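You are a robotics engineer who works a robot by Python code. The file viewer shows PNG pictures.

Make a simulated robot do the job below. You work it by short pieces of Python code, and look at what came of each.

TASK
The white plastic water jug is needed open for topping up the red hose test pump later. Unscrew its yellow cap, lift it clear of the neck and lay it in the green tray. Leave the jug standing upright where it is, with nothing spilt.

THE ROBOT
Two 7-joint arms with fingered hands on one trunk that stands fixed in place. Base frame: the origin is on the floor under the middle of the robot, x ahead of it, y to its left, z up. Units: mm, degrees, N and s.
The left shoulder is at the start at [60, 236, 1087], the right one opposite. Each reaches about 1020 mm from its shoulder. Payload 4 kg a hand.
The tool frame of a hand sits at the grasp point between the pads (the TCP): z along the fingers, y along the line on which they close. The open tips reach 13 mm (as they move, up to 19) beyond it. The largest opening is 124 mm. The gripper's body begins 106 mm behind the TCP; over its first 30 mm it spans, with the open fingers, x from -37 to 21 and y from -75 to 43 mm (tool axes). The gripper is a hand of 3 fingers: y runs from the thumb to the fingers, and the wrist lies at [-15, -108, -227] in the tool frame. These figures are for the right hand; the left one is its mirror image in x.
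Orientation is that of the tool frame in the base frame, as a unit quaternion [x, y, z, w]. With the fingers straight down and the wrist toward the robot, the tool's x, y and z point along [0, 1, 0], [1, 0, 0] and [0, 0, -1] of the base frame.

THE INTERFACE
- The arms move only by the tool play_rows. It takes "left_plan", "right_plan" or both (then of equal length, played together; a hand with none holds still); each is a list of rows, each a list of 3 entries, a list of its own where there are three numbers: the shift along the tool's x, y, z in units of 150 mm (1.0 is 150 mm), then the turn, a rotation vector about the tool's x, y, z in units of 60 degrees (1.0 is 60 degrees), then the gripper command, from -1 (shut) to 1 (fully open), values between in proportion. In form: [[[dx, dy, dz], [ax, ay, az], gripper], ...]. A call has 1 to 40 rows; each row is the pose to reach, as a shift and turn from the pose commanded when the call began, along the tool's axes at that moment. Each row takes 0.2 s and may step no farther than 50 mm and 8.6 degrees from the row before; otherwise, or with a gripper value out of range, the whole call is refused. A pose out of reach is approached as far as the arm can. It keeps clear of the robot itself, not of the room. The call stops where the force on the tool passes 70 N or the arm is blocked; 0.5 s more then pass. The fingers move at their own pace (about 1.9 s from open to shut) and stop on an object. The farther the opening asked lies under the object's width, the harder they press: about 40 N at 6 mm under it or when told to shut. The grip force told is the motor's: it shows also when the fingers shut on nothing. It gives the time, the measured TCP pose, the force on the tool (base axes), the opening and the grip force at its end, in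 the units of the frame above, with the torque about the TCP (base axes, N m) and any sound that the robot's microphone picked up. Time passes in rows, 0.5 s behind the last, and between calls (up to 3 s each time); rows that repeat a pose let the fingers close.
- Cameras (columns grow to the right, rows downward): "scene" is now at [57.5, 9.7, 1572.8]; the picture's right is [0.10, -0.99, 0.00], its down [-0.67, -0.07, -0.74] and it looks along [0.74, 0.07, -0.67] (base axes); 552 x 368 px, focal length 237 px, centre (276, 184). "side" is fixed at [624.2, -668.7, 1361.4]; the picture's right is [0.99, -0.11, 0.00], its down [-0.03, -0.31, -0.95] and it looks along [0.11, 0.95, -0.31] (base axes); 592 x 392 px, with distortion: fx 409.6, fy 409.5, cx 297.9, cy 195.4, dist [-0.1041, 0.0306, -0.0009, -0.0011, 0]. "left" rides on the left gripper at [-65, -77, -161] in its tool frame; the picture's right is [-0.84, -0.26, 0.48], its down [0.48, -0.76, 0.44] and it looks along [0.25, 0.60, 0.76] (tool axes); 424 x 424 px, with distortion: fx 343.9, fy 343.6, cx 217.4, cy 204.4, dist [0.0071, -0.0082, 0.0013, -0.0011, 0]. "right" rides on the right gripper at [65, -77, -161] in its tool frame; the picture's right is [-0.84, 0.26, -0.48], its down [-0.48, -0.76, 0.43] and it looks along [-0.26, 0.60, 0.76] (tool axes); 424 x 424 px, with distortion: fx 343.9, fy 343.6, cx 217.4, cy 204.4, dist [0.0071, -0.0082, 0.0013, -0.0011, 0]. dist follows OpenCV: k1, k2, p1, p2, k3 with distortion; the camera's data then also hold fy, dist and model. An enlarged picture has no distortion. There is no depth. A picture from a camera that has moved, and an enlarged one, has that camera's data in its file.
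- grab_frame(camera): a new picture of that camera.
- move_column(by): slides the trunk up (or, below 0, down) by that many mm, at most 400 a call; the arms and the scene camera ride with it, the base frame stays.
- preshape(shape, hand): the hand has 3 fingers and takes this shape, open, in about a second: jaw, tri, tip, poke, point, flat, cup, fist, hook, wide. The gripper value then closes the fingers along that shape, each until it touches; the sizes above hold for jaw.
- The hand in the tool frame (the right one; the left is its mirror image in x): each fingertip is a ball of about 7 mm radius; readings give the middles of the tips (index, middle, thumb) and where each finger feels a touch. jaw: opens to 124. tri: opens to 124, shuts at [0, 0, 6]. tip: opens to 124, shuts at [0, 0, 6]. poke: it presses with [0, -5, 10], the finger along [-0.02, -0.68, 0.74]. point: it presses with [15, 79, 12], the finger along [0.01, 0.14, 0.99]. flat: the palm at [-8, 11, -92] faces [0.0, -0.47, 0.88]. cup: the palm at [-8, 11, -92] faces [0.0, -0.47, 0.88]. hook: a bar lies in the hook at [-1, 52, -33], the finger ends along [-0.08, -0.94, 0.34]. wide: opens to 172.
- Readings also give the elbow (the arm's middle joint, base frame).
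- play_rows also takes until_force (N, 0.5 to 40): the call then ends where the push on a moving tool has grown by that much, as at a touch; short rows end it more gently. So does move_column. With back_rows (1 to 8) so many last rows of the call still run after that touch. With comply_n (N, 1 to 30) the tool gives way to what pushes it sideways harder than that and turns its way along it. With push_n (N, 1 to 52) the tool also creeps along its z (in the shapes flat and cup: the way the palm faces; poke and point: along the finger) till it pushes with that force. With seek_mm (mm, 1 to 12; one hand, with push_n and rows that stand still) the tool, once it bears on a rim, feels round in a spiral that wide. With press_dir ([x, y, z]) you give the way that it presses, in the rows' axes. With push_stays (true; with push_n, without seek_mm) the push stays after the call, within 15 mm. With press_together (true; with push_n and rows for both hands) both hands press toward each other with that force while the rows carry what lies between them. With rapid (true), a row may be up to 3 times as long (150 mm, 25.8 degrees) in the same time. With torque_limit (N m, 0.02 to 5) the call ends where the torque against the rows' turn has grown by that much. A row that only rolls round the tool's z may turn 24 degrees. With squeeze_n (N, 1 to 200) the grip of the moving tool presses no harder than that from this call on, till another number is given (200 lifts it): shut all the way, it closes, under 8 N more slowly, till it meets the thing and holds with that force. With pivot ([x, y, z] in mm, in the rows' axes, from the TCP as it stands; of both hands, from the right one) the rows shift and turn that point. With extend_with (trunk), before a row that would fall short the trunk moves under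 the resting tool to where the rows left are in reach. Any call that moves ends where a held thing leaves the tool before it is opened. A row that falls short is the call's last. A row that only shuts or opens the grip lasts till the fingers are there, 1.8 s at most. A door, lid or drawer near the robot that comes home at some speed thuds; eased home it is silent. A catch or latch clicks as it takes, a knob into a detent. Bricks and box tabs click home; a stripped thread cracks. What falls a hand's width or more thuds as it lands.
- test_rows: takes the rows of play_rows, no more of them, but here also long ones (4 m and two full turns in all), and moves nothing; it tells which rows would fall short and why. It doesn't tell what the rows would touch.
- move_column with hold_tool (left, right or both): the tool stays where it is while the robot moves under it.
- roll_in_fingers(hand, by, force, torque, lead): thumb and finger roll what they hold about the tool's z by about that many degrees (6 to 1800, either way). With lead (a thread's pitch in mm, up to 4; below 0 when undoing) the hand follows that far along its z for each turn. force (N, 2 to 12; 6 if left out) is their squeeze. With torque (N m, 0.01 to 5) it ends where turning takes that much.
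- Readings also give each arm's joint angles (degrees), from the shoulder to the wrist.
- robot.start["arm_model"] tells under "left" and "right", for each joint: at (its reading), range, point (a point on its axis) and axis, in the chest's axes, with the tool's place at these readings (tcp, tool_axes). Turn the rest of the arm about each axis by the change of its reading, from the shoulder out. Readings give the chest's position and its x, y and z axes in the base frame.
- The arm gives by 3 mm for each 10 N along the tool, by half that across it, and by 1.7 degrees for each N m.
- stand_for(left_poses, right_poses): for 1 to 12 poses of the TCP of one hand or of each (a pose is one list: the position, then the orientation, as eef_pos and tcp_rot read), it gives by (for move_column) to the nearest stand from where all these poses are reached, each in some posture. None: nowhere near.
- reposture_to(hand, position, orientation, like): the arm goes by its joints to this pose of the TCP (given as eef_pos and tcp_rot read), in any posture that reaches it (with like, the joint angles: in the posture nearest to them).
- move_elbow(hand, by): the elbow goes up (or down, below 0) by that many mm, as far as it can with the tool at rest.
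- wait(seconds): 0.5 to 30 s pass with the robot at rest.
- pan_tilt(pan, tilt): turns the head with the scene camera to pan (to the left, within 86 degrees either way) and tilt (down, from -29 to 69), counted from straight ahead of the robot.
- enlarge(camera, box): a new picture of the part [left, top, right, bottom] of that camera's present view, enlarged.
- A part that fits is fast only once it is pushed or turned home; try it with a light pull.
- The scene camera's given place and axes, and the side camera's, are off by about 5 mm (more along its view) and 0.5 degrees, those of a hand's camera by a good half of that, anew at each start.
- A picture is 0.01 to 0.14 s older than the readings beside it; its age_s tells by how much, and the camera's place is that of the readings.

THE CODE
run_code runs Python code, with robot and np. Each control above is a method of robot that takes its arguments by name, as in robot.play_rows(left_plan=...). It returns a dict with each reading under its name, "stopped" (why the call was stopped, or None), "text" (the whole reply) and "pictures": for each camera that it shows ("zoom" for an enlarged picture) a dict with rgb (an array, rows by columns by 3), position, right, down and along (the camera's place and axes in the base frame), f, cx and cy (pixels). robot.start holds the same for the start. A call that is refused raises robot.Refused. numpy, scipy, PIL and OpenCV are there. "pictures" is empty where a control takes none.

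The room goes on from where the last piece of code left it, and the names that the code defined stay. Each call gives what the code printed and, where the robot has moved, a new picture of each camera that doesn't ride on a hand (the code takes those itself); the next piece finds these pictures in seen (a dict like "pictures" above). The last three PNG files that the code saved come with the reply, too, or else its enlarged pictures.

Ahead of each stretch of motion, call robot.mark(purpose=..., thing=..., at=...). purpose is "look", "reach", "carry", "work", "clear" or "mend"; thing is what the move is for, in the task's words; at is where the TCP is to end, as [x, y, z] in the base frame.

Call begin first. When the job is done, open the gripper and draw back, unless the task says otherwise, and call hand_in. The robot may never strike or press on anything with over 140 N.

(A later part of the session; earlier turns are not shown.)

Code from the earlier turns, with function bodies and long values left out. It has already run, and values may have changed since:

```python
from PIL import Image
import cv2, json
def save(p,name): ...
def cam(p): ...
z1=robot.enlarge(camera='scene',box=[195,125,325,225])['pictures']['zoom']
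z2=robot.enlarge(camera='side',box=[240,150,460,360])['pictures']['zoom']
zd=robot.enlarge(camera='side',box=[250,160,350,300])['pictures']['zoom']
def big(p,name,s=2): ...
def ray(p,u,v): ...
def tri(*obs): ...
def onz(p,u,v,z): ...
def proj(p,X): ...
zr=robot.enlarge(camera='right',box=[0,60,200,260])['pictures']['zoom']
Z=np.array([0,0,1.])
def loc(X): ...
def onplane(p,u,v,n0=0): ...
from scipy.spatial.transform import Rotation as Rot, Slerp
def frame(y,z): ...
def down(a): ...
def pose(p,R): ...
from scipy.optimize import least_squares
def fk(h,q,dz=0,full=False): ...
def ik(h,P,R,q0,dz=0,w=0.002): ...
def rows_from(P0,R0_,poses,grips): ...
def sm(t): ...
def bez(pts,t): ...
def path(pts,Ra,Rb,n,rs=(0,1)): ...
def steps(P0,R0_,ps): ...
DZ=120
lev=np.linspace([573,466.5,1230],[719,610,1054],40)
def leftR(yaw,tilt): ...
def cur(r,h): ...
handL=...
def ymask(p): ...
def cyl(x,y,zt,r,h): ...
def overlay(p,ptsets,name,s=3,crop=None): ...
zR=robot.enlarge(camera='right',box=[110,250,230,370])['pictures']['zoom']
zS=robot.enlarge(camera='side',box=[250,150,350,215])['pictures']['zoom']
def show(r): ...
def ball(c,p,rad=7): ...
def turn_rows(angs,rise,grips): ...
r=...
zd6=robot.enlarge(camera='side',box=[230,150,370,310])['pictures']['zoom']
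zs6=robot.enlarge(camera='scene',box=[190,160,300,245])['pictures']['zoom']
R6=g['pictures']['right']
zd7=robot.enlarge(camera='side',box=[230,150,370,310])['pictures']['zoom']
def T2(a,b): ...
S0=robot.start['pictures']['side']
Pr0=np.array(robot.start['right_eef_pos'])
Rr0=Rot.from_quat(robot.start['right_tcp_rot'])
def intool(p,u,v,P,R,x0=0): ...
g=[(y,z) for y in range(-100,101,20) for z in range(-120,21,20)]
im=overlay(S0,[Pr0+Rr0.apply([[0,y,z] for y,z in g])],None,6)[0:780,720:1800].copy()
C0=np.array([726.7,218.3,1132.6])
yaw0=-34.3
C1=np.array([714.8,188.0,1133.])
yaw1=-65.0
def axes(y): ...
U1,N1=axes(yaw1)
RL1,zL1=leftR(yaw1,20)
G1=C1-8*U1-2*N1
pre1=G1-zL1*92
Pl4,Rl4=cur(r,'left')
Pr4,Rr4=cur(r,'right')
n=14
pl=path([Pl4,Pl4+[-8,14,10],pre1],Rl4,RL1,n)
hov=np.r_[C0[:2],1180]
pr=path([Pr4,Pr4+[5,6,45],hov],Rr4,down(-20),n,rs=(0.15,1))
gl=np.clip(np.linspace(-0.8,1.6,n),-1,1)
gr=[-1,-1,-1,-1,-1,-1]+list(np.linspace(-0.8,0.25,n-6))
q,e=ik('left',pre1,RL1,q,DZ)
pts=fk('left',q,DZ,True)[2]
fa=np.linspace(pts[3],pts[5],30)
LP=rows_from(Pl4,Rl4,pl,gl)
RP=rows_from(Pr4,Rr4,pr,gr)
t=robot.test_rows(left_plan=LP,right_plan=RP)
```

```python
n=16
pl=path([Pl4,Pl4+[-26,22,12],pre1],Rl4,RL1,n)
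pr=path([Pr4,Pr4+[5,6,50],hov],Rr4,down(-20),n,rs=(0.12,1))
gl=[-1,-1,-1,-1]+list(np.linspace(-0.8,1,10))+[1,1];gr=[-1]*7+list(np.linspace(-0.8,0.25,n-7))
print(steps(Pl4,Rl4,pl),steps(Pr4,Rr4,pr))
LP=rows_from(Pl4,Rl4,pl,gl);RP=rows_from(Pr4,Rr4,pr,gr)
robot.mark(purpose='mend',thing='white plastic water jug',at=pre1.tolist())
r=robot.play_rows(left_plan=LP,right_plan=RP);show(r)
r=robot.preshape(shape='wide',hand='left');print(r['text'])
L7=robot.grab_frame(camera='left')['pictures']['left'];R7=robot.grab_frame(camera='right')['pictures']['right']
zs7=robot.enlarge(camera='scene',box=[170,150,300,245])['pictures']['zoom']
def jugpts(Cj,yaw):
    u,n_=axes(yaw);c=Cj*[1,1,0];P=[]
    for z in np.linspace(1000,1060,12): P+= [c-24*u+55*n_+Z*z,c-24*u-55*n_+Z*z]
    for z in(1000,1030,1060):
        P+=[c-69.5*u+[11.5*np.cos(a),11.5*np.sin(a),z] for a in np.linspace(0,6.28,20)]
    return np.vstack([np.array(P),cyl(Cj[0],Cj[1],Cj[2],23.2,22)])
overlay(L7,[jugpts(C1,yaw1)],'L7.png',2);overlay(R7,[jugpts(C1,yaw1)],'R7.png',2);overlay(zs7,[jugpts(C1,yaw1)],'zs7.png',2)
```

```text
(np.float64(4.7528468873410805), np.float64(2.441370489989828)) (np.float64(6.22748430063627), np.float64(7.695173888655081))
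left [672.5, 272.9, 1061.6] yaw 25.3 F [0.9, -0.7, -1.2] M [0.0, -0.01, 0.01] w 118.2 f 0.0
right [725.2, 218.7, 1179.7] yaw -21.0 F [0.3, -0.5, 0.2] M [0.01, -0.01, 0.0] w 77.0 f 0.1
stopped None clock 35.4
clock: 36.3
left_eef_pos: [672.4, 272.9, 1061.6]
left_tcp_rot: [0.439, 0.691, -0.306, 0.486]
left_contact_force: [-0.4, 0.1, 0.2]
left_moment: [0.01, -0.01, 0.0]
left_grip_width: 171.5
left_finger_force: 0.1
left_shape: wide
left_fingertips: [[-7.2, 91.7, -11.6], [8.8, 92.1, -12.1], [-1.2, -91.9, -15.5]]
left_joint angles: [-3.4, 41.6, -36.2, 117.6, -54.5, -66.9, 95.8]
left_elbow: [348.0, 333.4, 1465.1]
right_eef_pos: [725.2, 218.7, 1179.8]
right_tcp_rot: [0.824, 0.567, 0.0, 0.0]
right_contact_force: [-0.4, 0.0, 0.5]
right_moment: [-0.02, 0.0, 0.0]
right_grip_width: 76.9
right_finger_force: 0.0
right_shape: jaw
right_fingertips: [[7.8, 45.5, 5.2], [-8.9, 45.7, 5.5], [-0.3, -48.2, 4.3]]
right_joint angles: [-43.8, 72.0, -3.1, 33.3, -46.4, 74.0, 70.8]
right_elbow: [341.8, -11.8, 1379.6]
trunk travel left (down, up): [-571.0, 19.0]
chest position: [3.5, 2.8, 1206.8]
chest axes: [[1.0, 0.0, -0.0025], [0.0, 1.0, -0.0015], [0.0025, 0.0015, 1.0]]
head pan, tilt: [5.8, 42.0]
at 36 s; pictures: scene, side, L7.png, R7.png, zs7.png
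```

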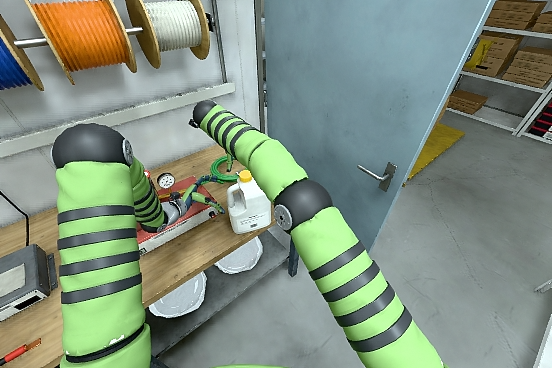

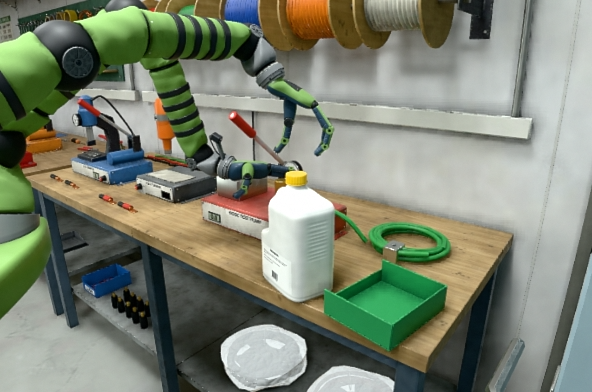

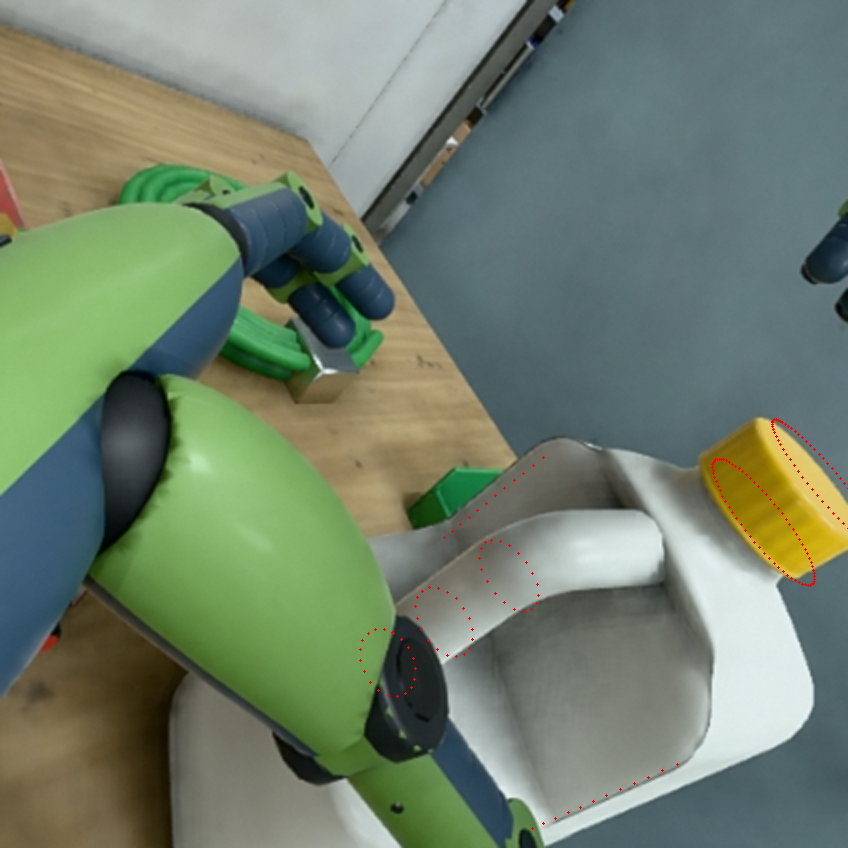

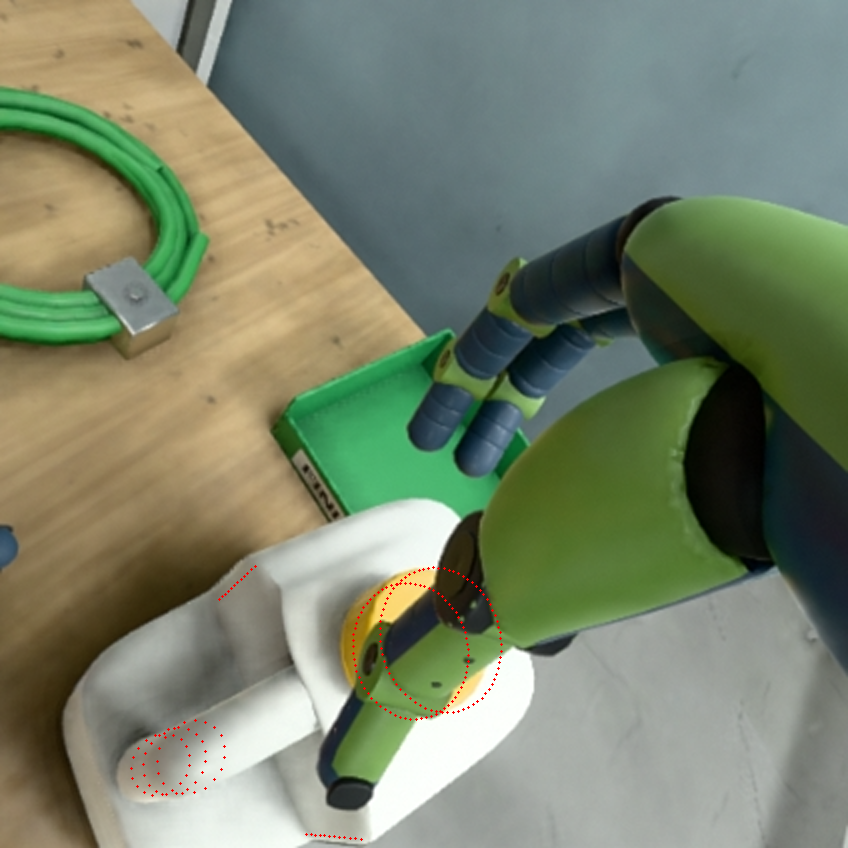

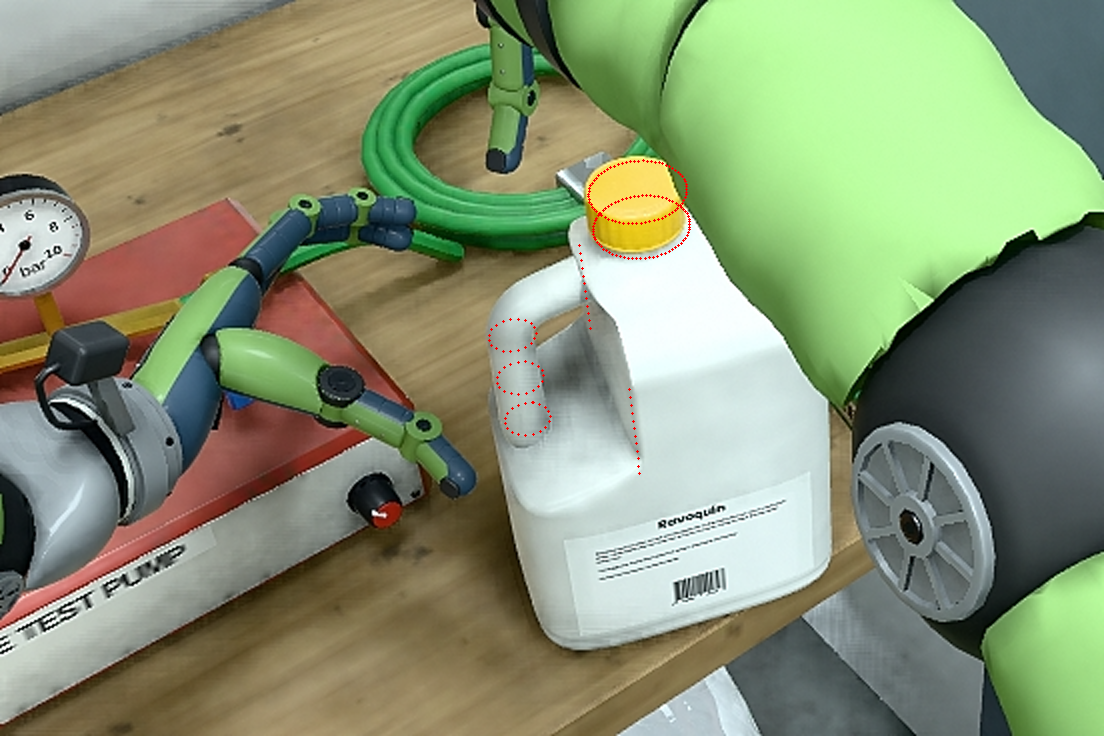

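```python
C1=np.array([715.2,189.5,1133.])
G1=C1-7*U1-3*N1;G1[2]=1030
Pl5,Rl5=cur(r,'left')
n=10
pl=path([Pl5,G1],Rl5,Rl5,n)
gl=list(np.linspace(1,0.72,n))
LP=rows_from(Pl5,Rl5,pl+[pl[-1]],gl+[-1])
robot.mark(purpose='mend',thing='white plastic water jug',at=G1.tolist())
r=robot.play_rows(left_plan=LP);print(r['text'])
L8=robot.grab_frame(camera='left')['pictures']['left'];R8=robot.grab_frame(camera='right')['pictures']['right']
zs8=robot.enlarge(camera='scene',box=[170,150,300,245])['pictures']['zoom']
overlay(L8,[jugpts(C1,yaw1)],'L8.png',2);overlay(R8,[jugpts(C1,yaw1)],'R8.png',2);overlay(zs8,[jugpts(C1,yaw1)],'zs8.png',2)
```

```text
clock: 40.4
left_eef_pos: [708.6, 196.7, 1030.4]
left_tcp_rot: [0.439, 0.69, -0.307, 0.486]
left_contact_force: [-4.4, 1.2, 2.2]
left_moment: [-0.03, 0.04, -0.06]
left_grip_width: 116.8
left_finger_force: 40.0
left_shape: wide
left_fingertips: [[-8.6, 65.0, 5.9], [9.4, 66.6, 5.2], [0.6, -65.1, 4.3]]
left_touch: [[-7.8, 61.4, 4.8], [8.5, 61.8, 4.3], [-1.6, -54.5, -10.4]]
left_joint angles: [-7.8, 48.7, -31.1, 114.3, -43.6, -64.1, 92.0]
left_elbow: [380.3, 293.5, 1437.6]
right_eef_pos: [724.7, 218.9, 1180.2]
right_tcp_rot: [0.824, 0.567, 0.0, 0.0]
right_contact_force: [0.4, -0.6, 0.6]
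right_moment: [0.0, 0.03, -0.03]
right_grip_width: 76.9
right_finger_force: 0.1
right_shape: jaw
right_fingertips: [[7.8, 45.5, 5.2], [-8.9, 45.7, 5.5], [-0.3, -48.2, 4.3]]
right_joint angles: [-43.8, 72.0, -3.1, 33.3, -46.4, 74.0, 70.8]
right_elbow: [341.8, -11.8, 1379.6]
left joints allow a turn about the tool's z of: [300.0, -50.0]
trunk travel left (down, up): [-571.0, 19.0]
chest position: [3.0, 2.7, 1207.2]
chest axes: [[1.0, 0.0002, -0.0022], [-0.0002, 1.0, -0.0014], [0.0022, 0.0014, 1.0]]
head pan, tilt: [5.8, 42.0]
at 40 s; pictures: scene, side, L8.png, R8.png, zs8.png
```

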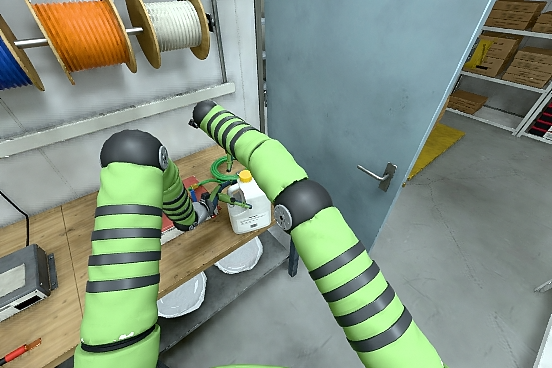

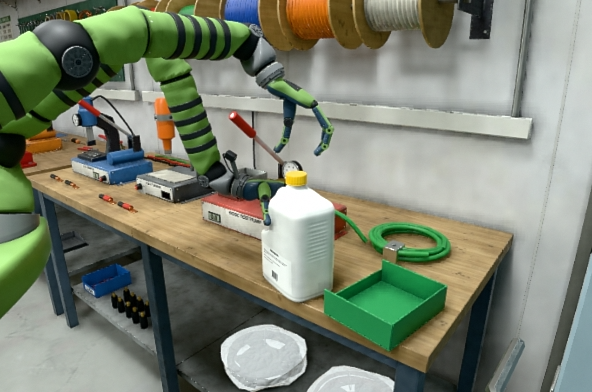

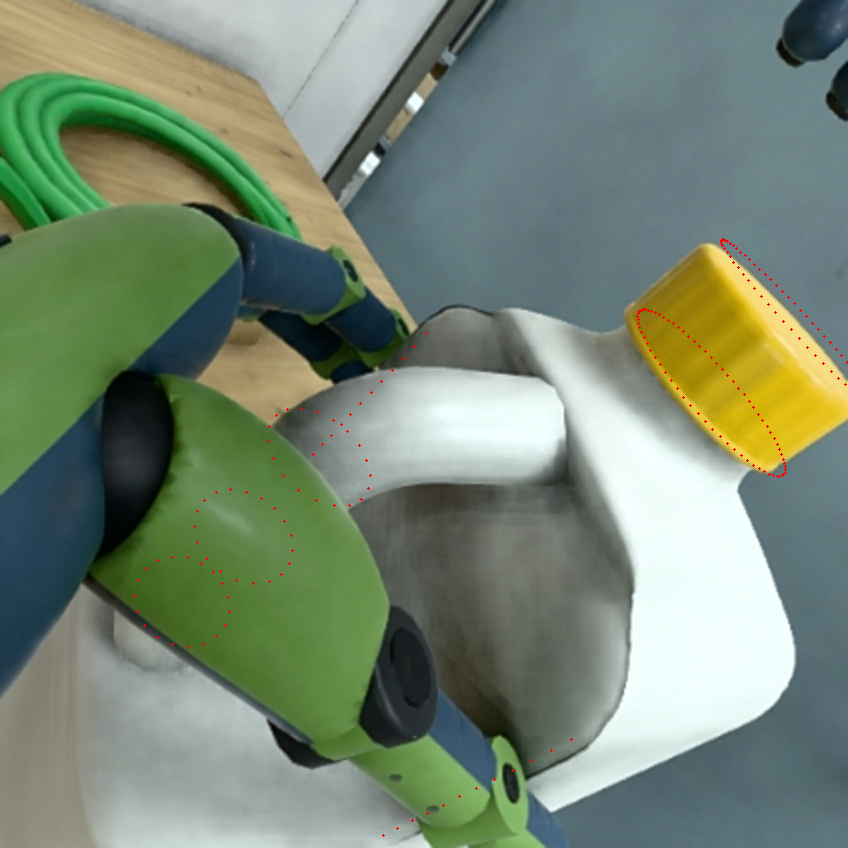

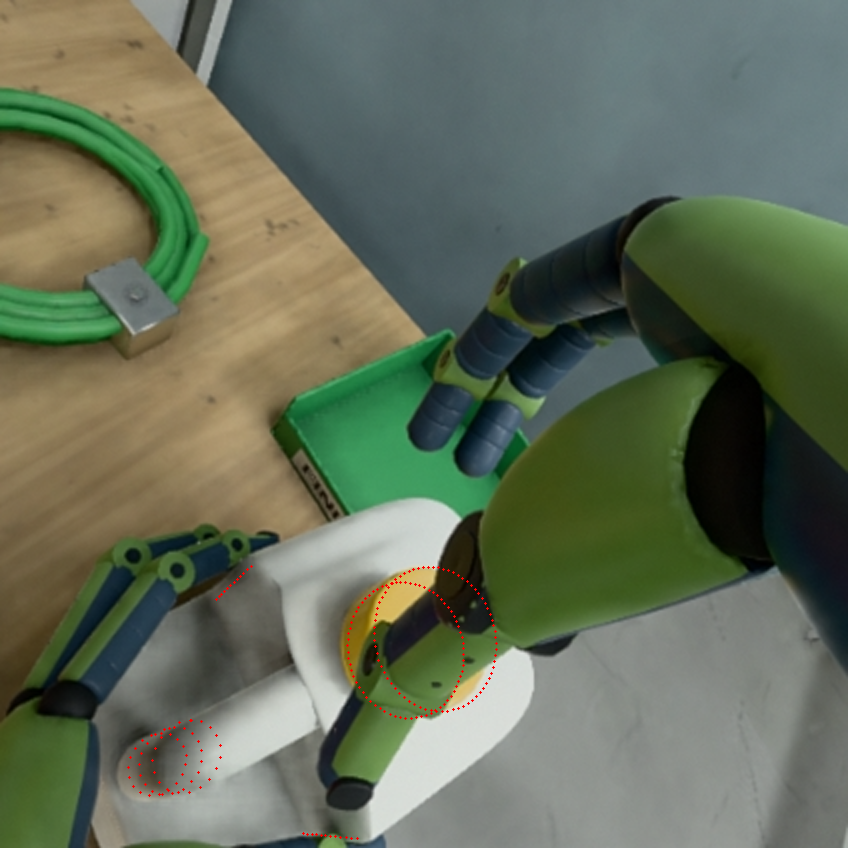

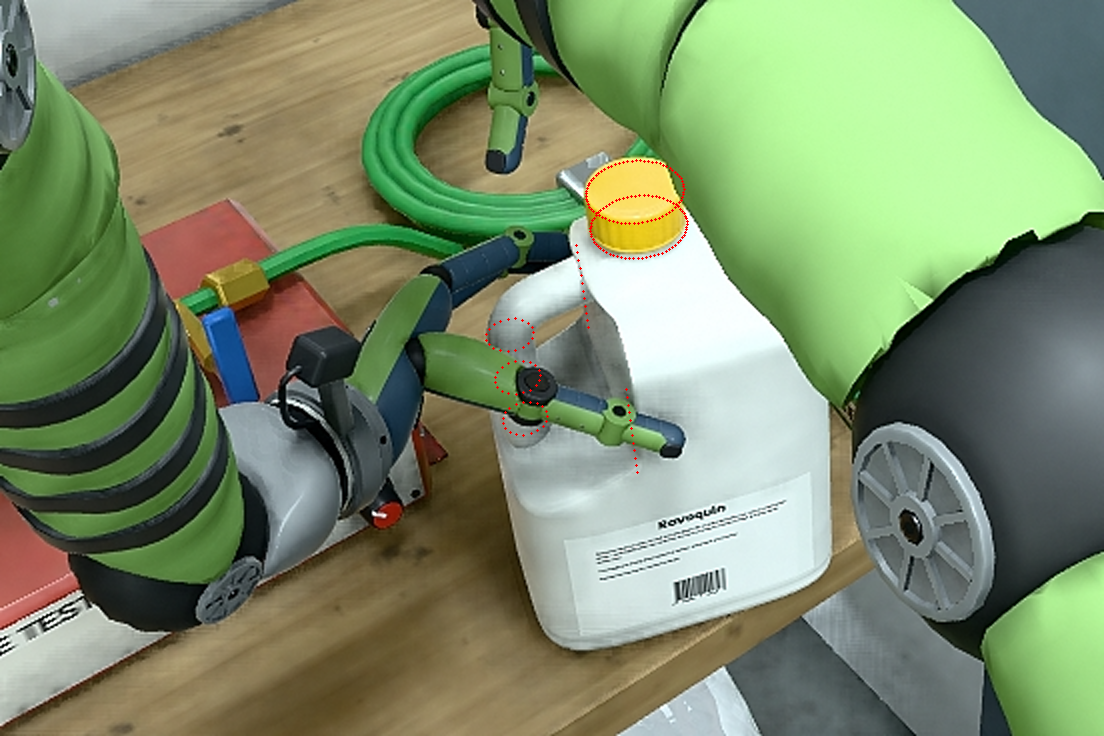

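```python
C1=np.array([715.5,190.5,1133.])
Pl6,Rl6=cur(r,'left')
n=14;pl=[]
for i in range(1,n+1):
    s=sm(i/n);Rz=Rot.from_euler('z',(yaw0-yaw1+0.5)*s,degrees=True)
    c=C1+(C0-C1)*s;c[2]=C1[2]
    pl.append((c+Rz.apply(Pl6-C1)+Z*3.0*np.sin(np.pi*i/n)**0.5*(i<n),Rz*Rl6))
LP=rows_from(Pl6,Rl6,pl,[-1]*n)
t=robot.test_rows(left_plan=LP);print(t['text'])
if 'every row is in reach' in t['text']:
    robot.mark(purpose='mend',thing='white plastic water jug',at=pl[-1][0].tolist())
    r=robot.play_rows(left_plan=LP);print(r['text'],pl[-1][0])
    R9=robot.grab_frame(camera='right')['pictures']['right'];L9=robot.grab_frame(camera='left')['pictures']['left']
    zd9=robot.enlarge(camera='side',box=[250,160,350,300])['pictures']['zoom']
    zs9=robot.enlarge(camera='scene',box=[170,150,300,245])['pictures']['zoom']
    overlay(zd9,[jugpts(C0,yaw0)],'zd9.png',2);overlay(R9,[jugpts(C0,yaw0)],'R9.png',2);overlay(zs9,[jugpts(C0,yaw0)],'zs9.png',2)
```

```text
every row is in reach
left fingertips at the last pose, as now bent (base frame): [[761.0, 269.0, 1036.0], [758.0, 274.0, 1020.0], [686.0, 162.0, 1027.0]]
clock: 43.6
left_eef_pos: [719.9, 217.3, 1031.4]
left_tcp_rot: [0.242, 0.781, -0.163, 0.552]
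left_contact_force: [-0.9, -1.7, -1.8]
left_moment: [0.13, -0.13, -0.22]
left_grip_width: 115.7
left_finger_force: 40.2
left_shape: wide
left_fingertips: [[-8.6, 65.0, 5.9], [8.8, 65.6, 4.3], [-0.1, -65.1, 4.3]]
left_touch: [[-8.4, 61.1, 4.8], [9.0, 62.3, 6.6], [-0.3, -55.4, -9.2]]
left_joint angles: [-18.8, 50.1, -29.6, 124.0, 3.4, -65.3, 78.9]
left_elbow: [374.7, 234.7, 1454.7]
right_eef_pos: [724.9, 218.4, 1179.7]
right_tcp_rot: [0.824, 0.567, 0.0, 0.0]
right_contact_force: [-0.1, 0.0, 0.3]
right_moment: [-0.01, 0.03, -0.04]
right_grip_width: 76.9
right_finger_force: 0.0
right_shape: jaw
right_fingertips: [[7.8, 45.5, 5.2], [-8.9, 45.7, 5.5], [-0.3, -48.2, 4.3]]
right_joint angles: [-43.8, 72.0, -3.1, 33.5, -46.4, 73.9, 70.9]
right_elbow: [343.9, -11.0, 1381.8]
left joints allow a turn about the tool's z of: [30.0, -340.0]
trunk travel left (down, up): [-571.0, 19.0]
chest position: [2.1, 2.1, 1207.5]
chest axes: [[1.0, 0.0, -0.0026], [0.0, 1.0, -0.0009], [0.0026, 0.0009, 1.0]]
head pan, tilt: [5.8, 42.0] [ 717.58621915  220.02887205 1030.4       ]
at 44 s; pictures: scene, side, zd9.png, R9.png, zs9.png
```

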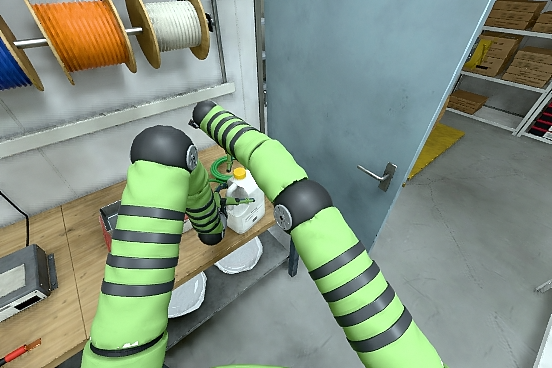

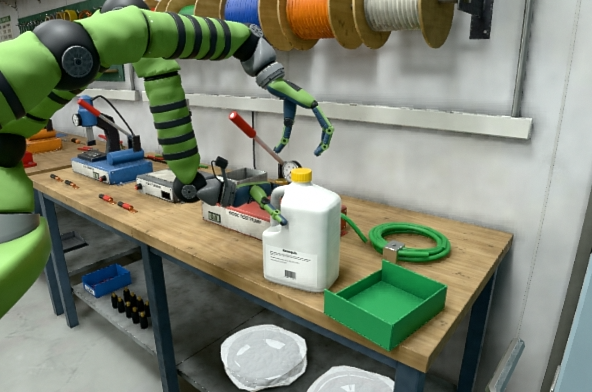

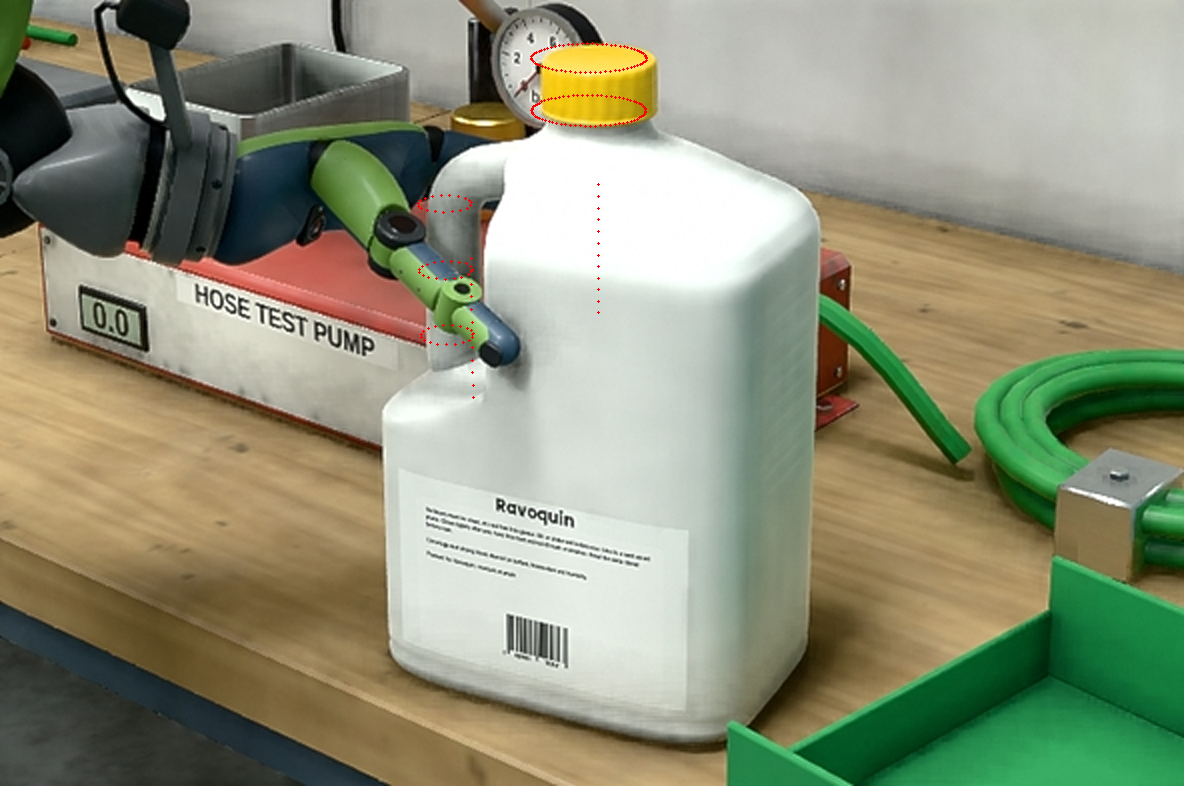

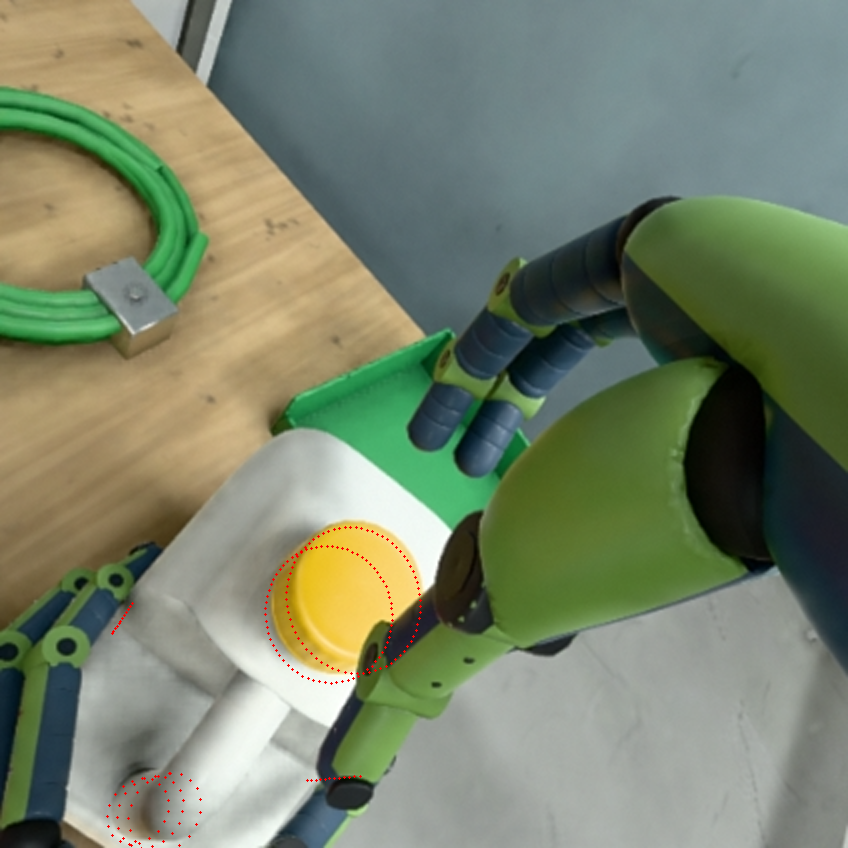

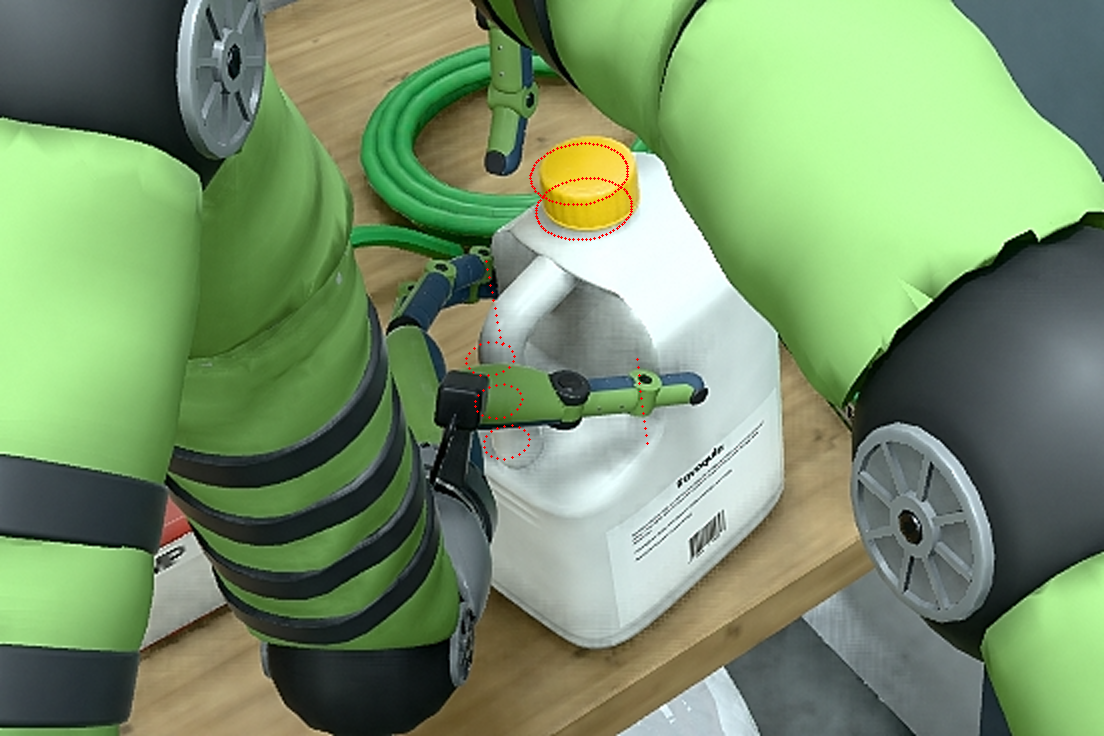

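```python
def ymask(p):
    hsv=cv2.cvtColor(np.asarray(p['rgb']).astype(np.uint8),cv2.COLOR_RGB2HSV)
    m=((hsv[...,0]>=18)&(hsv[...,0]<=30)&(hsv[...,1]>120)&(hsv[...,2]>110)).astype(np.uint8)
    return m
def blob(p,X):
    m=cv2.morphologyEx(ymask(p),cv2.MORPH_OPEN,np.ones((3,3),np.uint8));k,lab=cv2.connectedComponents(m)
    u,v=proj(p,X)[0].astype(int);u=min(u,m.shape[1]-1);return np.argwhere(lab==lab[v,u])[:,::-1].astype(float)
def fitcap(views,x0,free=(0,1)):
    data=[(p,blob(p,np.array(x0[:3])-Z*8),np.c_[np.cos(np.radians(d)),np.sin(np.radians(d))],w) for p,d,w in views]
    def res(v):
        x=np.array(x0,float);x[list(free)]=v;out=[]
        for p,b,D,w in data:
            pp=proj(p,cyl(*x));mm=np.linalg.norm(np.array(p['position'])-x[:3])/p['f']
            out+=list(w*mm*((pp@D.T).max(0)-(b@D.T).max(0)-0.5))
        return np.array(out)
    s=least_squares(res,np.array(x0,float)[list(free)]);return np.round(s.x,2),np.round(s.fun,1)
zR9=robot.enlarge(camera='right',box=[110,240,230,360])['pictures']['zoom']
zS9=robot.enlarge(camera='side',box=[265,150,335,200])['pictures']['zoom']
x0=[727,218,1132.6,23.2,22]
print('first: right only',fitcap([(zR,np.array([90,135,180,225,270]),1)],x0))
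print('first: side',fitcap([(zS,np.array([0,90,180,270]),1)],x0,free=(0,2,3,4)))
x0=[730,216,1132.6,23.2,22]
print('now: right only',fitcap([(zR9,np.array([135,180,225,270,315]),1)],x0))
print('now: side',fitcap([(zS9,np.array([0,90,180,270]),1)],x0,free=(0,2,3,4)))
print('now: both',fitcap([(zR9,np.array([135,180,225,270,315]),1),(zS9,np.array([0,180]),1)],x0))
big(zS9,'S9.png');big(zR9,'zR9.png');big(L9,'L9.png')
```

```text
first: right only (array([725.67, 219.54]), array([-0. ,  0.1,  0.1, -0.3,  0.3]))
first: side (array([ 726.47, 1133.05,   23.56,   21.67]), array([-0.,  0., -0.,  0.]))
now: right only (array([729.37, 216.61]), array([ 0.4,  0.1, -0.3,  0.3,  0.3]))
now: side (array([ 730.89, 1132.48,   23.49,   21.84]), array([-0., -0., -0., -0.]))
now: both (array([730.1 , 216.63]), array([-0.2,  0.1,  0.2,  1. ,  0.8, -1.2,  0.6]))
at 44 s; pictures: S9.png, zR9.png, L9.png
```

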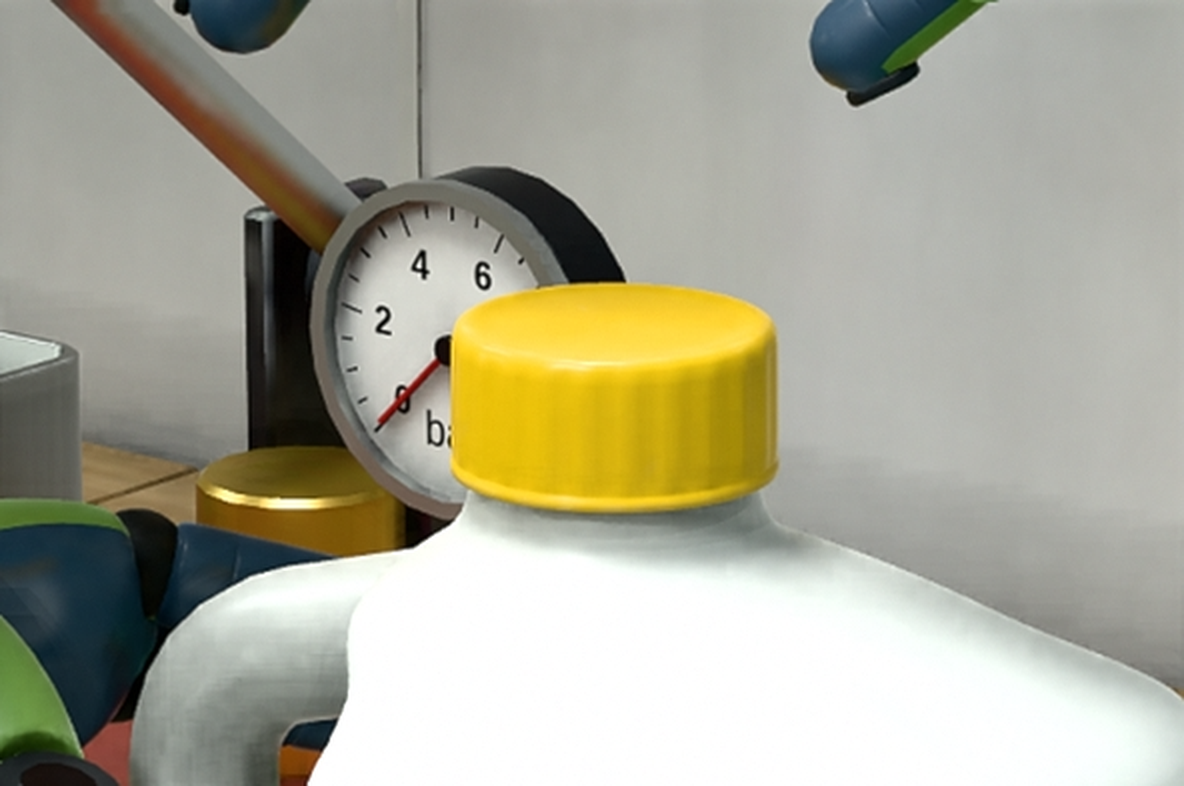

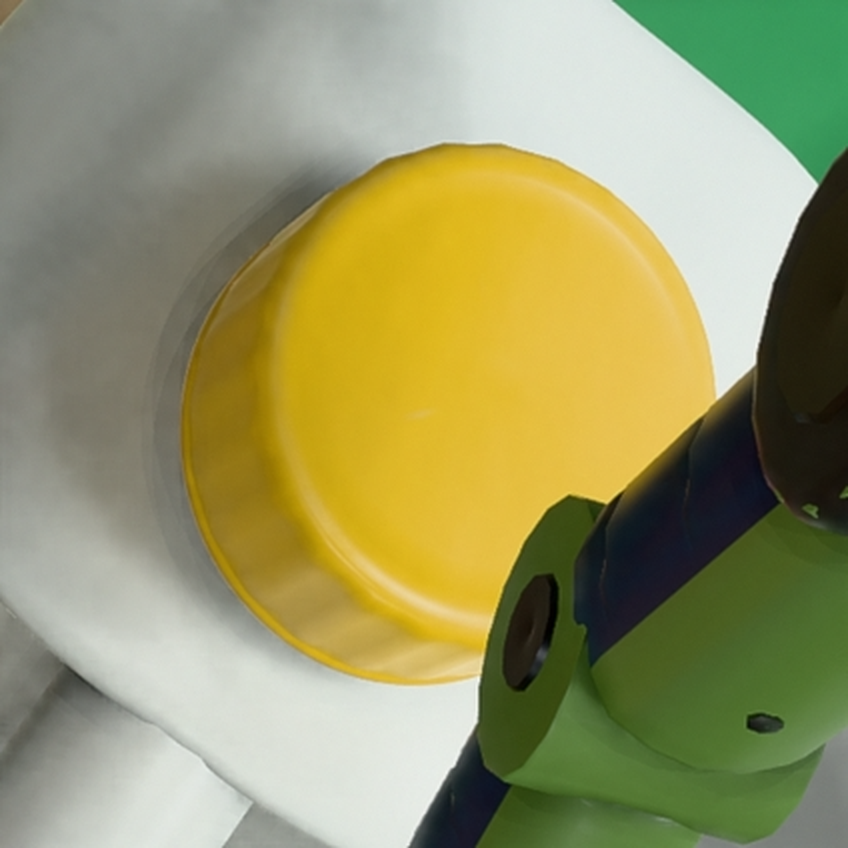

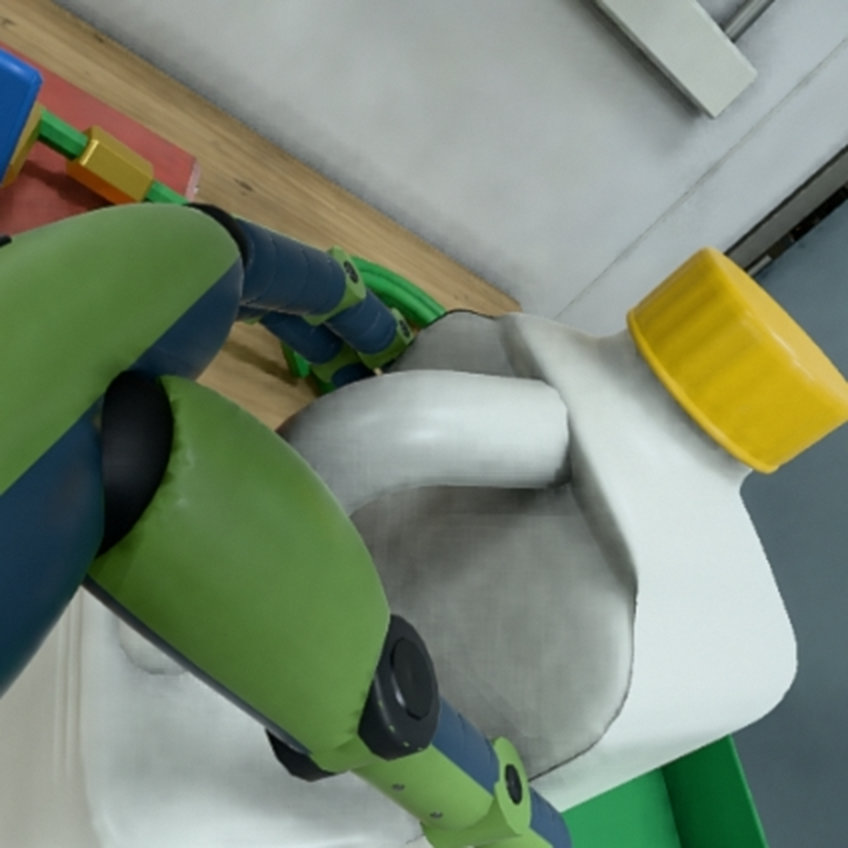

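```python
Pr7,Rr7=cur(r,'right')
gR=np.array([728.6,216.6,1124.0])
n=7
pr=path([Pr7,np.r_[gR[:2],1160],gR],Rr7,Rr7,n)
RP=rows_from(Pr7,Rr7,pr+[pr[-1]],list(np.linspace(0.25,0.1,n))+[-1])
robot.mark(purpose='reach',thing='yellow cap',at=gR.tolist())
r=robot.play_rows(right_plan=RP)
def show2(r):
    show(r)
    for h in('right','left'): print(h,'tips',r[h+'_fingertips'],'touch',r.get(h+'_touch'))
    for l in r['text'].split('\n'):
        if 'sound' in l or 'heard' in l or 'stopped' in l or 'short' in l: print(l)
show2(r)
def snap(tag):
    a=robot.enlarge(camera='side',box=[265,150,335,200])['pictures']['zoom']
    b=robot.enlarge(camera='left',box=[254,90,424,260])['pictures']['zoom']
    c=robot.enlarge(camera='right',box=[110,200,310,400])['pictures']['zoom']
    H_=424
    ims=[cv2.resize(np.asarray(p['rgb']).astype(np.uint8),(int(p['rgb'].shape[1]*H_/p['rgb'].shape[0]),H_),interpolation=cv2.INTER_CUBIC) for p in(a,b,c)]
    Image.fromarray(np.hstack(ims)).save(tag+'.png');return a,b,c
s0=snap('s0')
ok=r['stopped'] is None and 40<r['right_grip_width']<55 and np.linalg.norm(r['right_contact_force'])<12
if ok:
    robot.mark(purpose='work',thing='yellow cap',at=gR.tolist())
    angs=np.linspace(1.5,12,8)
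    r=robot.play_rows(right_plan=turn_rows(angs,angs*0,[-1]*len(angs)),torque_limit=1.4);show2(r)
    s1=snap('s1')
```

```text
left [720.7, 217.9, 1031.1] yaw 56.3 F [3.4, -1.1, -0.2] M [0.14, -0.11, -0.06] w 115.0 f 40.2
right [726.8, 217.6, 1126.2] yaw -20.9 F [-4.5, 1.4, 3.3] M [-0.04, -0.12, -0.06] w 47.4 f 39.6
stopped None clock 46.8
right tips [[8.8, 31.3, 5.2], [-10.0, 33.3, 4.8], [-1.4, -27.0, 9.8]] touch [[6.6, 27.3, 5.0], [-8.4, 29.5, 5.2], [0.8, -16.7, -5.6]]
left tips [[-7.3, 64.3, 4.4], [9.3, 64.9, 5.8], [0.7, -64.8, 3.8]] touch [[-7.8, 59.3, 4.8], [8.4, 60.4, 6.3], [-1.4, -55.9, -8.7]]
left [721.1, 217.5, 1031.1] yaw 56.9 F [3.2, -3.5, 1.2] M [0.23, -0.16, 0.3] w 115.0 f 40.5
right [727.1, 215.5, 1124.6] yaw -10.2 F [-5.2, 1.3, 3.5] M [-0.11, 0.01, -0.55] w 46.7 f 39.5
stopped None clock 49.1
right tips [[5.3, 30.8, 5.4], [-9.7, 31.0, 5.6], [1.8, -27.4, 8.5]] touch [[3.4, 28.8, 5.0], [-10.0, 28.2, 4.9], [3.8, -17.0, -6.1]]
left tips [[-7.3, 64.3, 4.4], [9.3, 64.9, 5.8], [0.7, -64.8, 3.8]] touch [[-7.9, 59.8, 4.9], [9.5, 60.6, 6.3], [-1.6, -57.1, -8.6]]
at 49 s; pictures: scene, side, s0.png, s1.png
```

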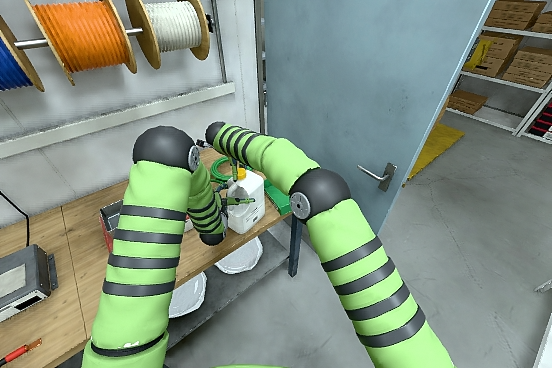

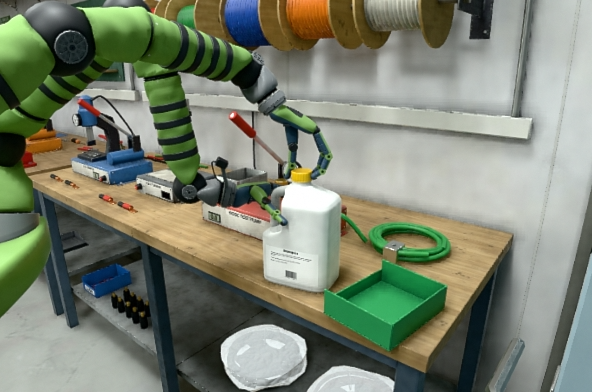

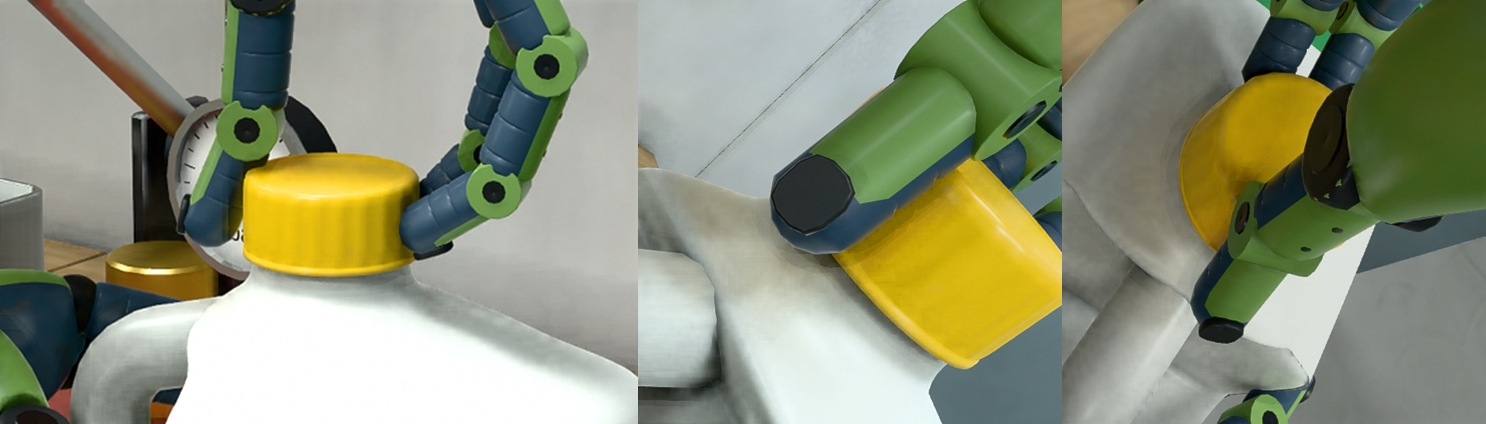

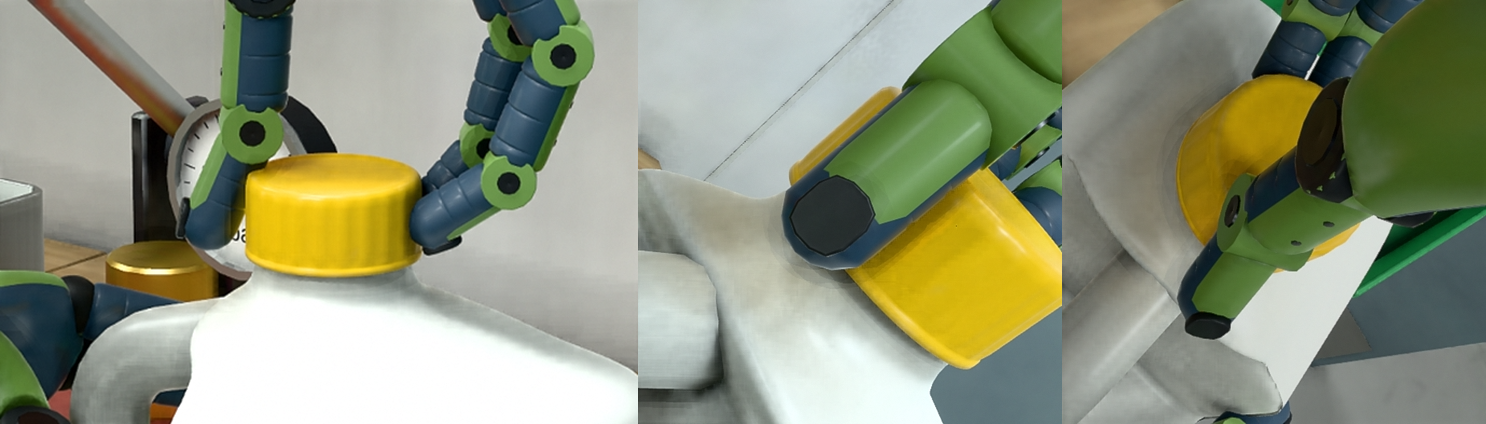

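```python
piv=np.array([-0.3,5.5,0.])
angs=np.linspace(1.5,9,6)
r=robot.play_rows(right_plan=turn_rows(angs,angs*0,[-1]*len(angs)),torque_limit=0.8);show2(r)
s2=snap('s2')
def ribs(p,c,zs_=(1115,1125)):
    cam_a=np.degrees(np.arctan2(p['position'][1]-c[1],p['position'][0]-c[0]))
    A=np.arange(-150,-60,0.5);g=np.asarray(p['rgb']).astype(np.float32).sum(2);out=0
    for z in np.linspace(*zs_,12):
        uv=proj(p,np.c_[c[0]+23.2*np.cos(np.radians(A)),c[1]+23.2*np.sin(np.radians(A)),np.full(len(A),z)]).astype(np.float32)
        out=out+cv2.remap(g,uv[None,:,0],uv[None,:,1],cv2.INTER_LINEAR)[0]
    from scipy.ndimage import gaussian_filter1d as gf
    out=out/12;return A,out-gf(out,20)
def ribphase(p):
    x,_=fitcap([(p,np.array([90]),1)],[731,216,1132.6,23.4,22],free=(2,))
    b=blob(p,np.array([731,216,1124.]));v0=b[:,1].max();row=b[(b[:,1]>v0-22)&(b[:,1]<v0-16)]
    uc=(row[:,0].min()+row[:,0].max())/2;c=onz(p,uc,v0,1110);o,d=ray(p,uc,v0);c=o+d*(216-o[1])/d[1]
    A,s=ribs(p,c);best=max(((abs(np.sum(s*np.hanning(len(s))*np.exp(-1j*np.radians(A)*k))),k) for k in np.arange(16,60)))
    return round(c[0],1),x,best[1],[(k,round(-np.degrees(np.angle(np.sum(s*np.hanning(len(s))*np.exp(-1j*np.radians(A+100)*k))))/k,1)) for k in(best[1],)]
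for p in(zS9,s0[0],s1[0],s2[0]): print(ribphase(p))
```

```text
left [721.3, 216.9, 1030.6] yaw 57.9 F [3.2, -3.6, 1.9] M [0.2, -0.14, 0.78] w 115.0 f 40.1
right [727.0, 215.6, 1125.1] yaw -1.8 F [-5.6, 0.7, 4.2] M [-0.23, -0.1, -1.08] w 45.2 f 40.6
stopped None clock 51.1
right tips [[8.0, 30.6, 4.4], [-10.5, 33.2, 5.7], [-0.7, -27.9, 8.9]] touch [[7.0, 27.7, 5.1], [-8.8, 28.8, 5.0], [1.2, -17.5, -6.9]]
left tips [[-7.6, 62.9, 5.4], [8.6, 63.9, 5.7], [0.7, -64.8, 3.8]] touch [[-7.7, 60.3, 6.2], [10.1, 60.7, 6.3], [-0.7, -57.4, -7.6]]
(np.float64(730.9), array([1132.61]), np.int64(23), [(np.int64(23), np.float64(4.7))])
(np.float64(728.3), array([1132.61]), np.int64(24), [(np.int64(24), np.float64(-3.9))])
(np.float64(731.4), array([1132.61]), np.int64(24), [(np.int64(24), np.float64(6.4))])
(np.float64(732.1), array([1132.61]), np.int64(23), [(np.int64(23), np.float64(-3.2))])
at 51 s; pictures: scene, side, s2.png
```

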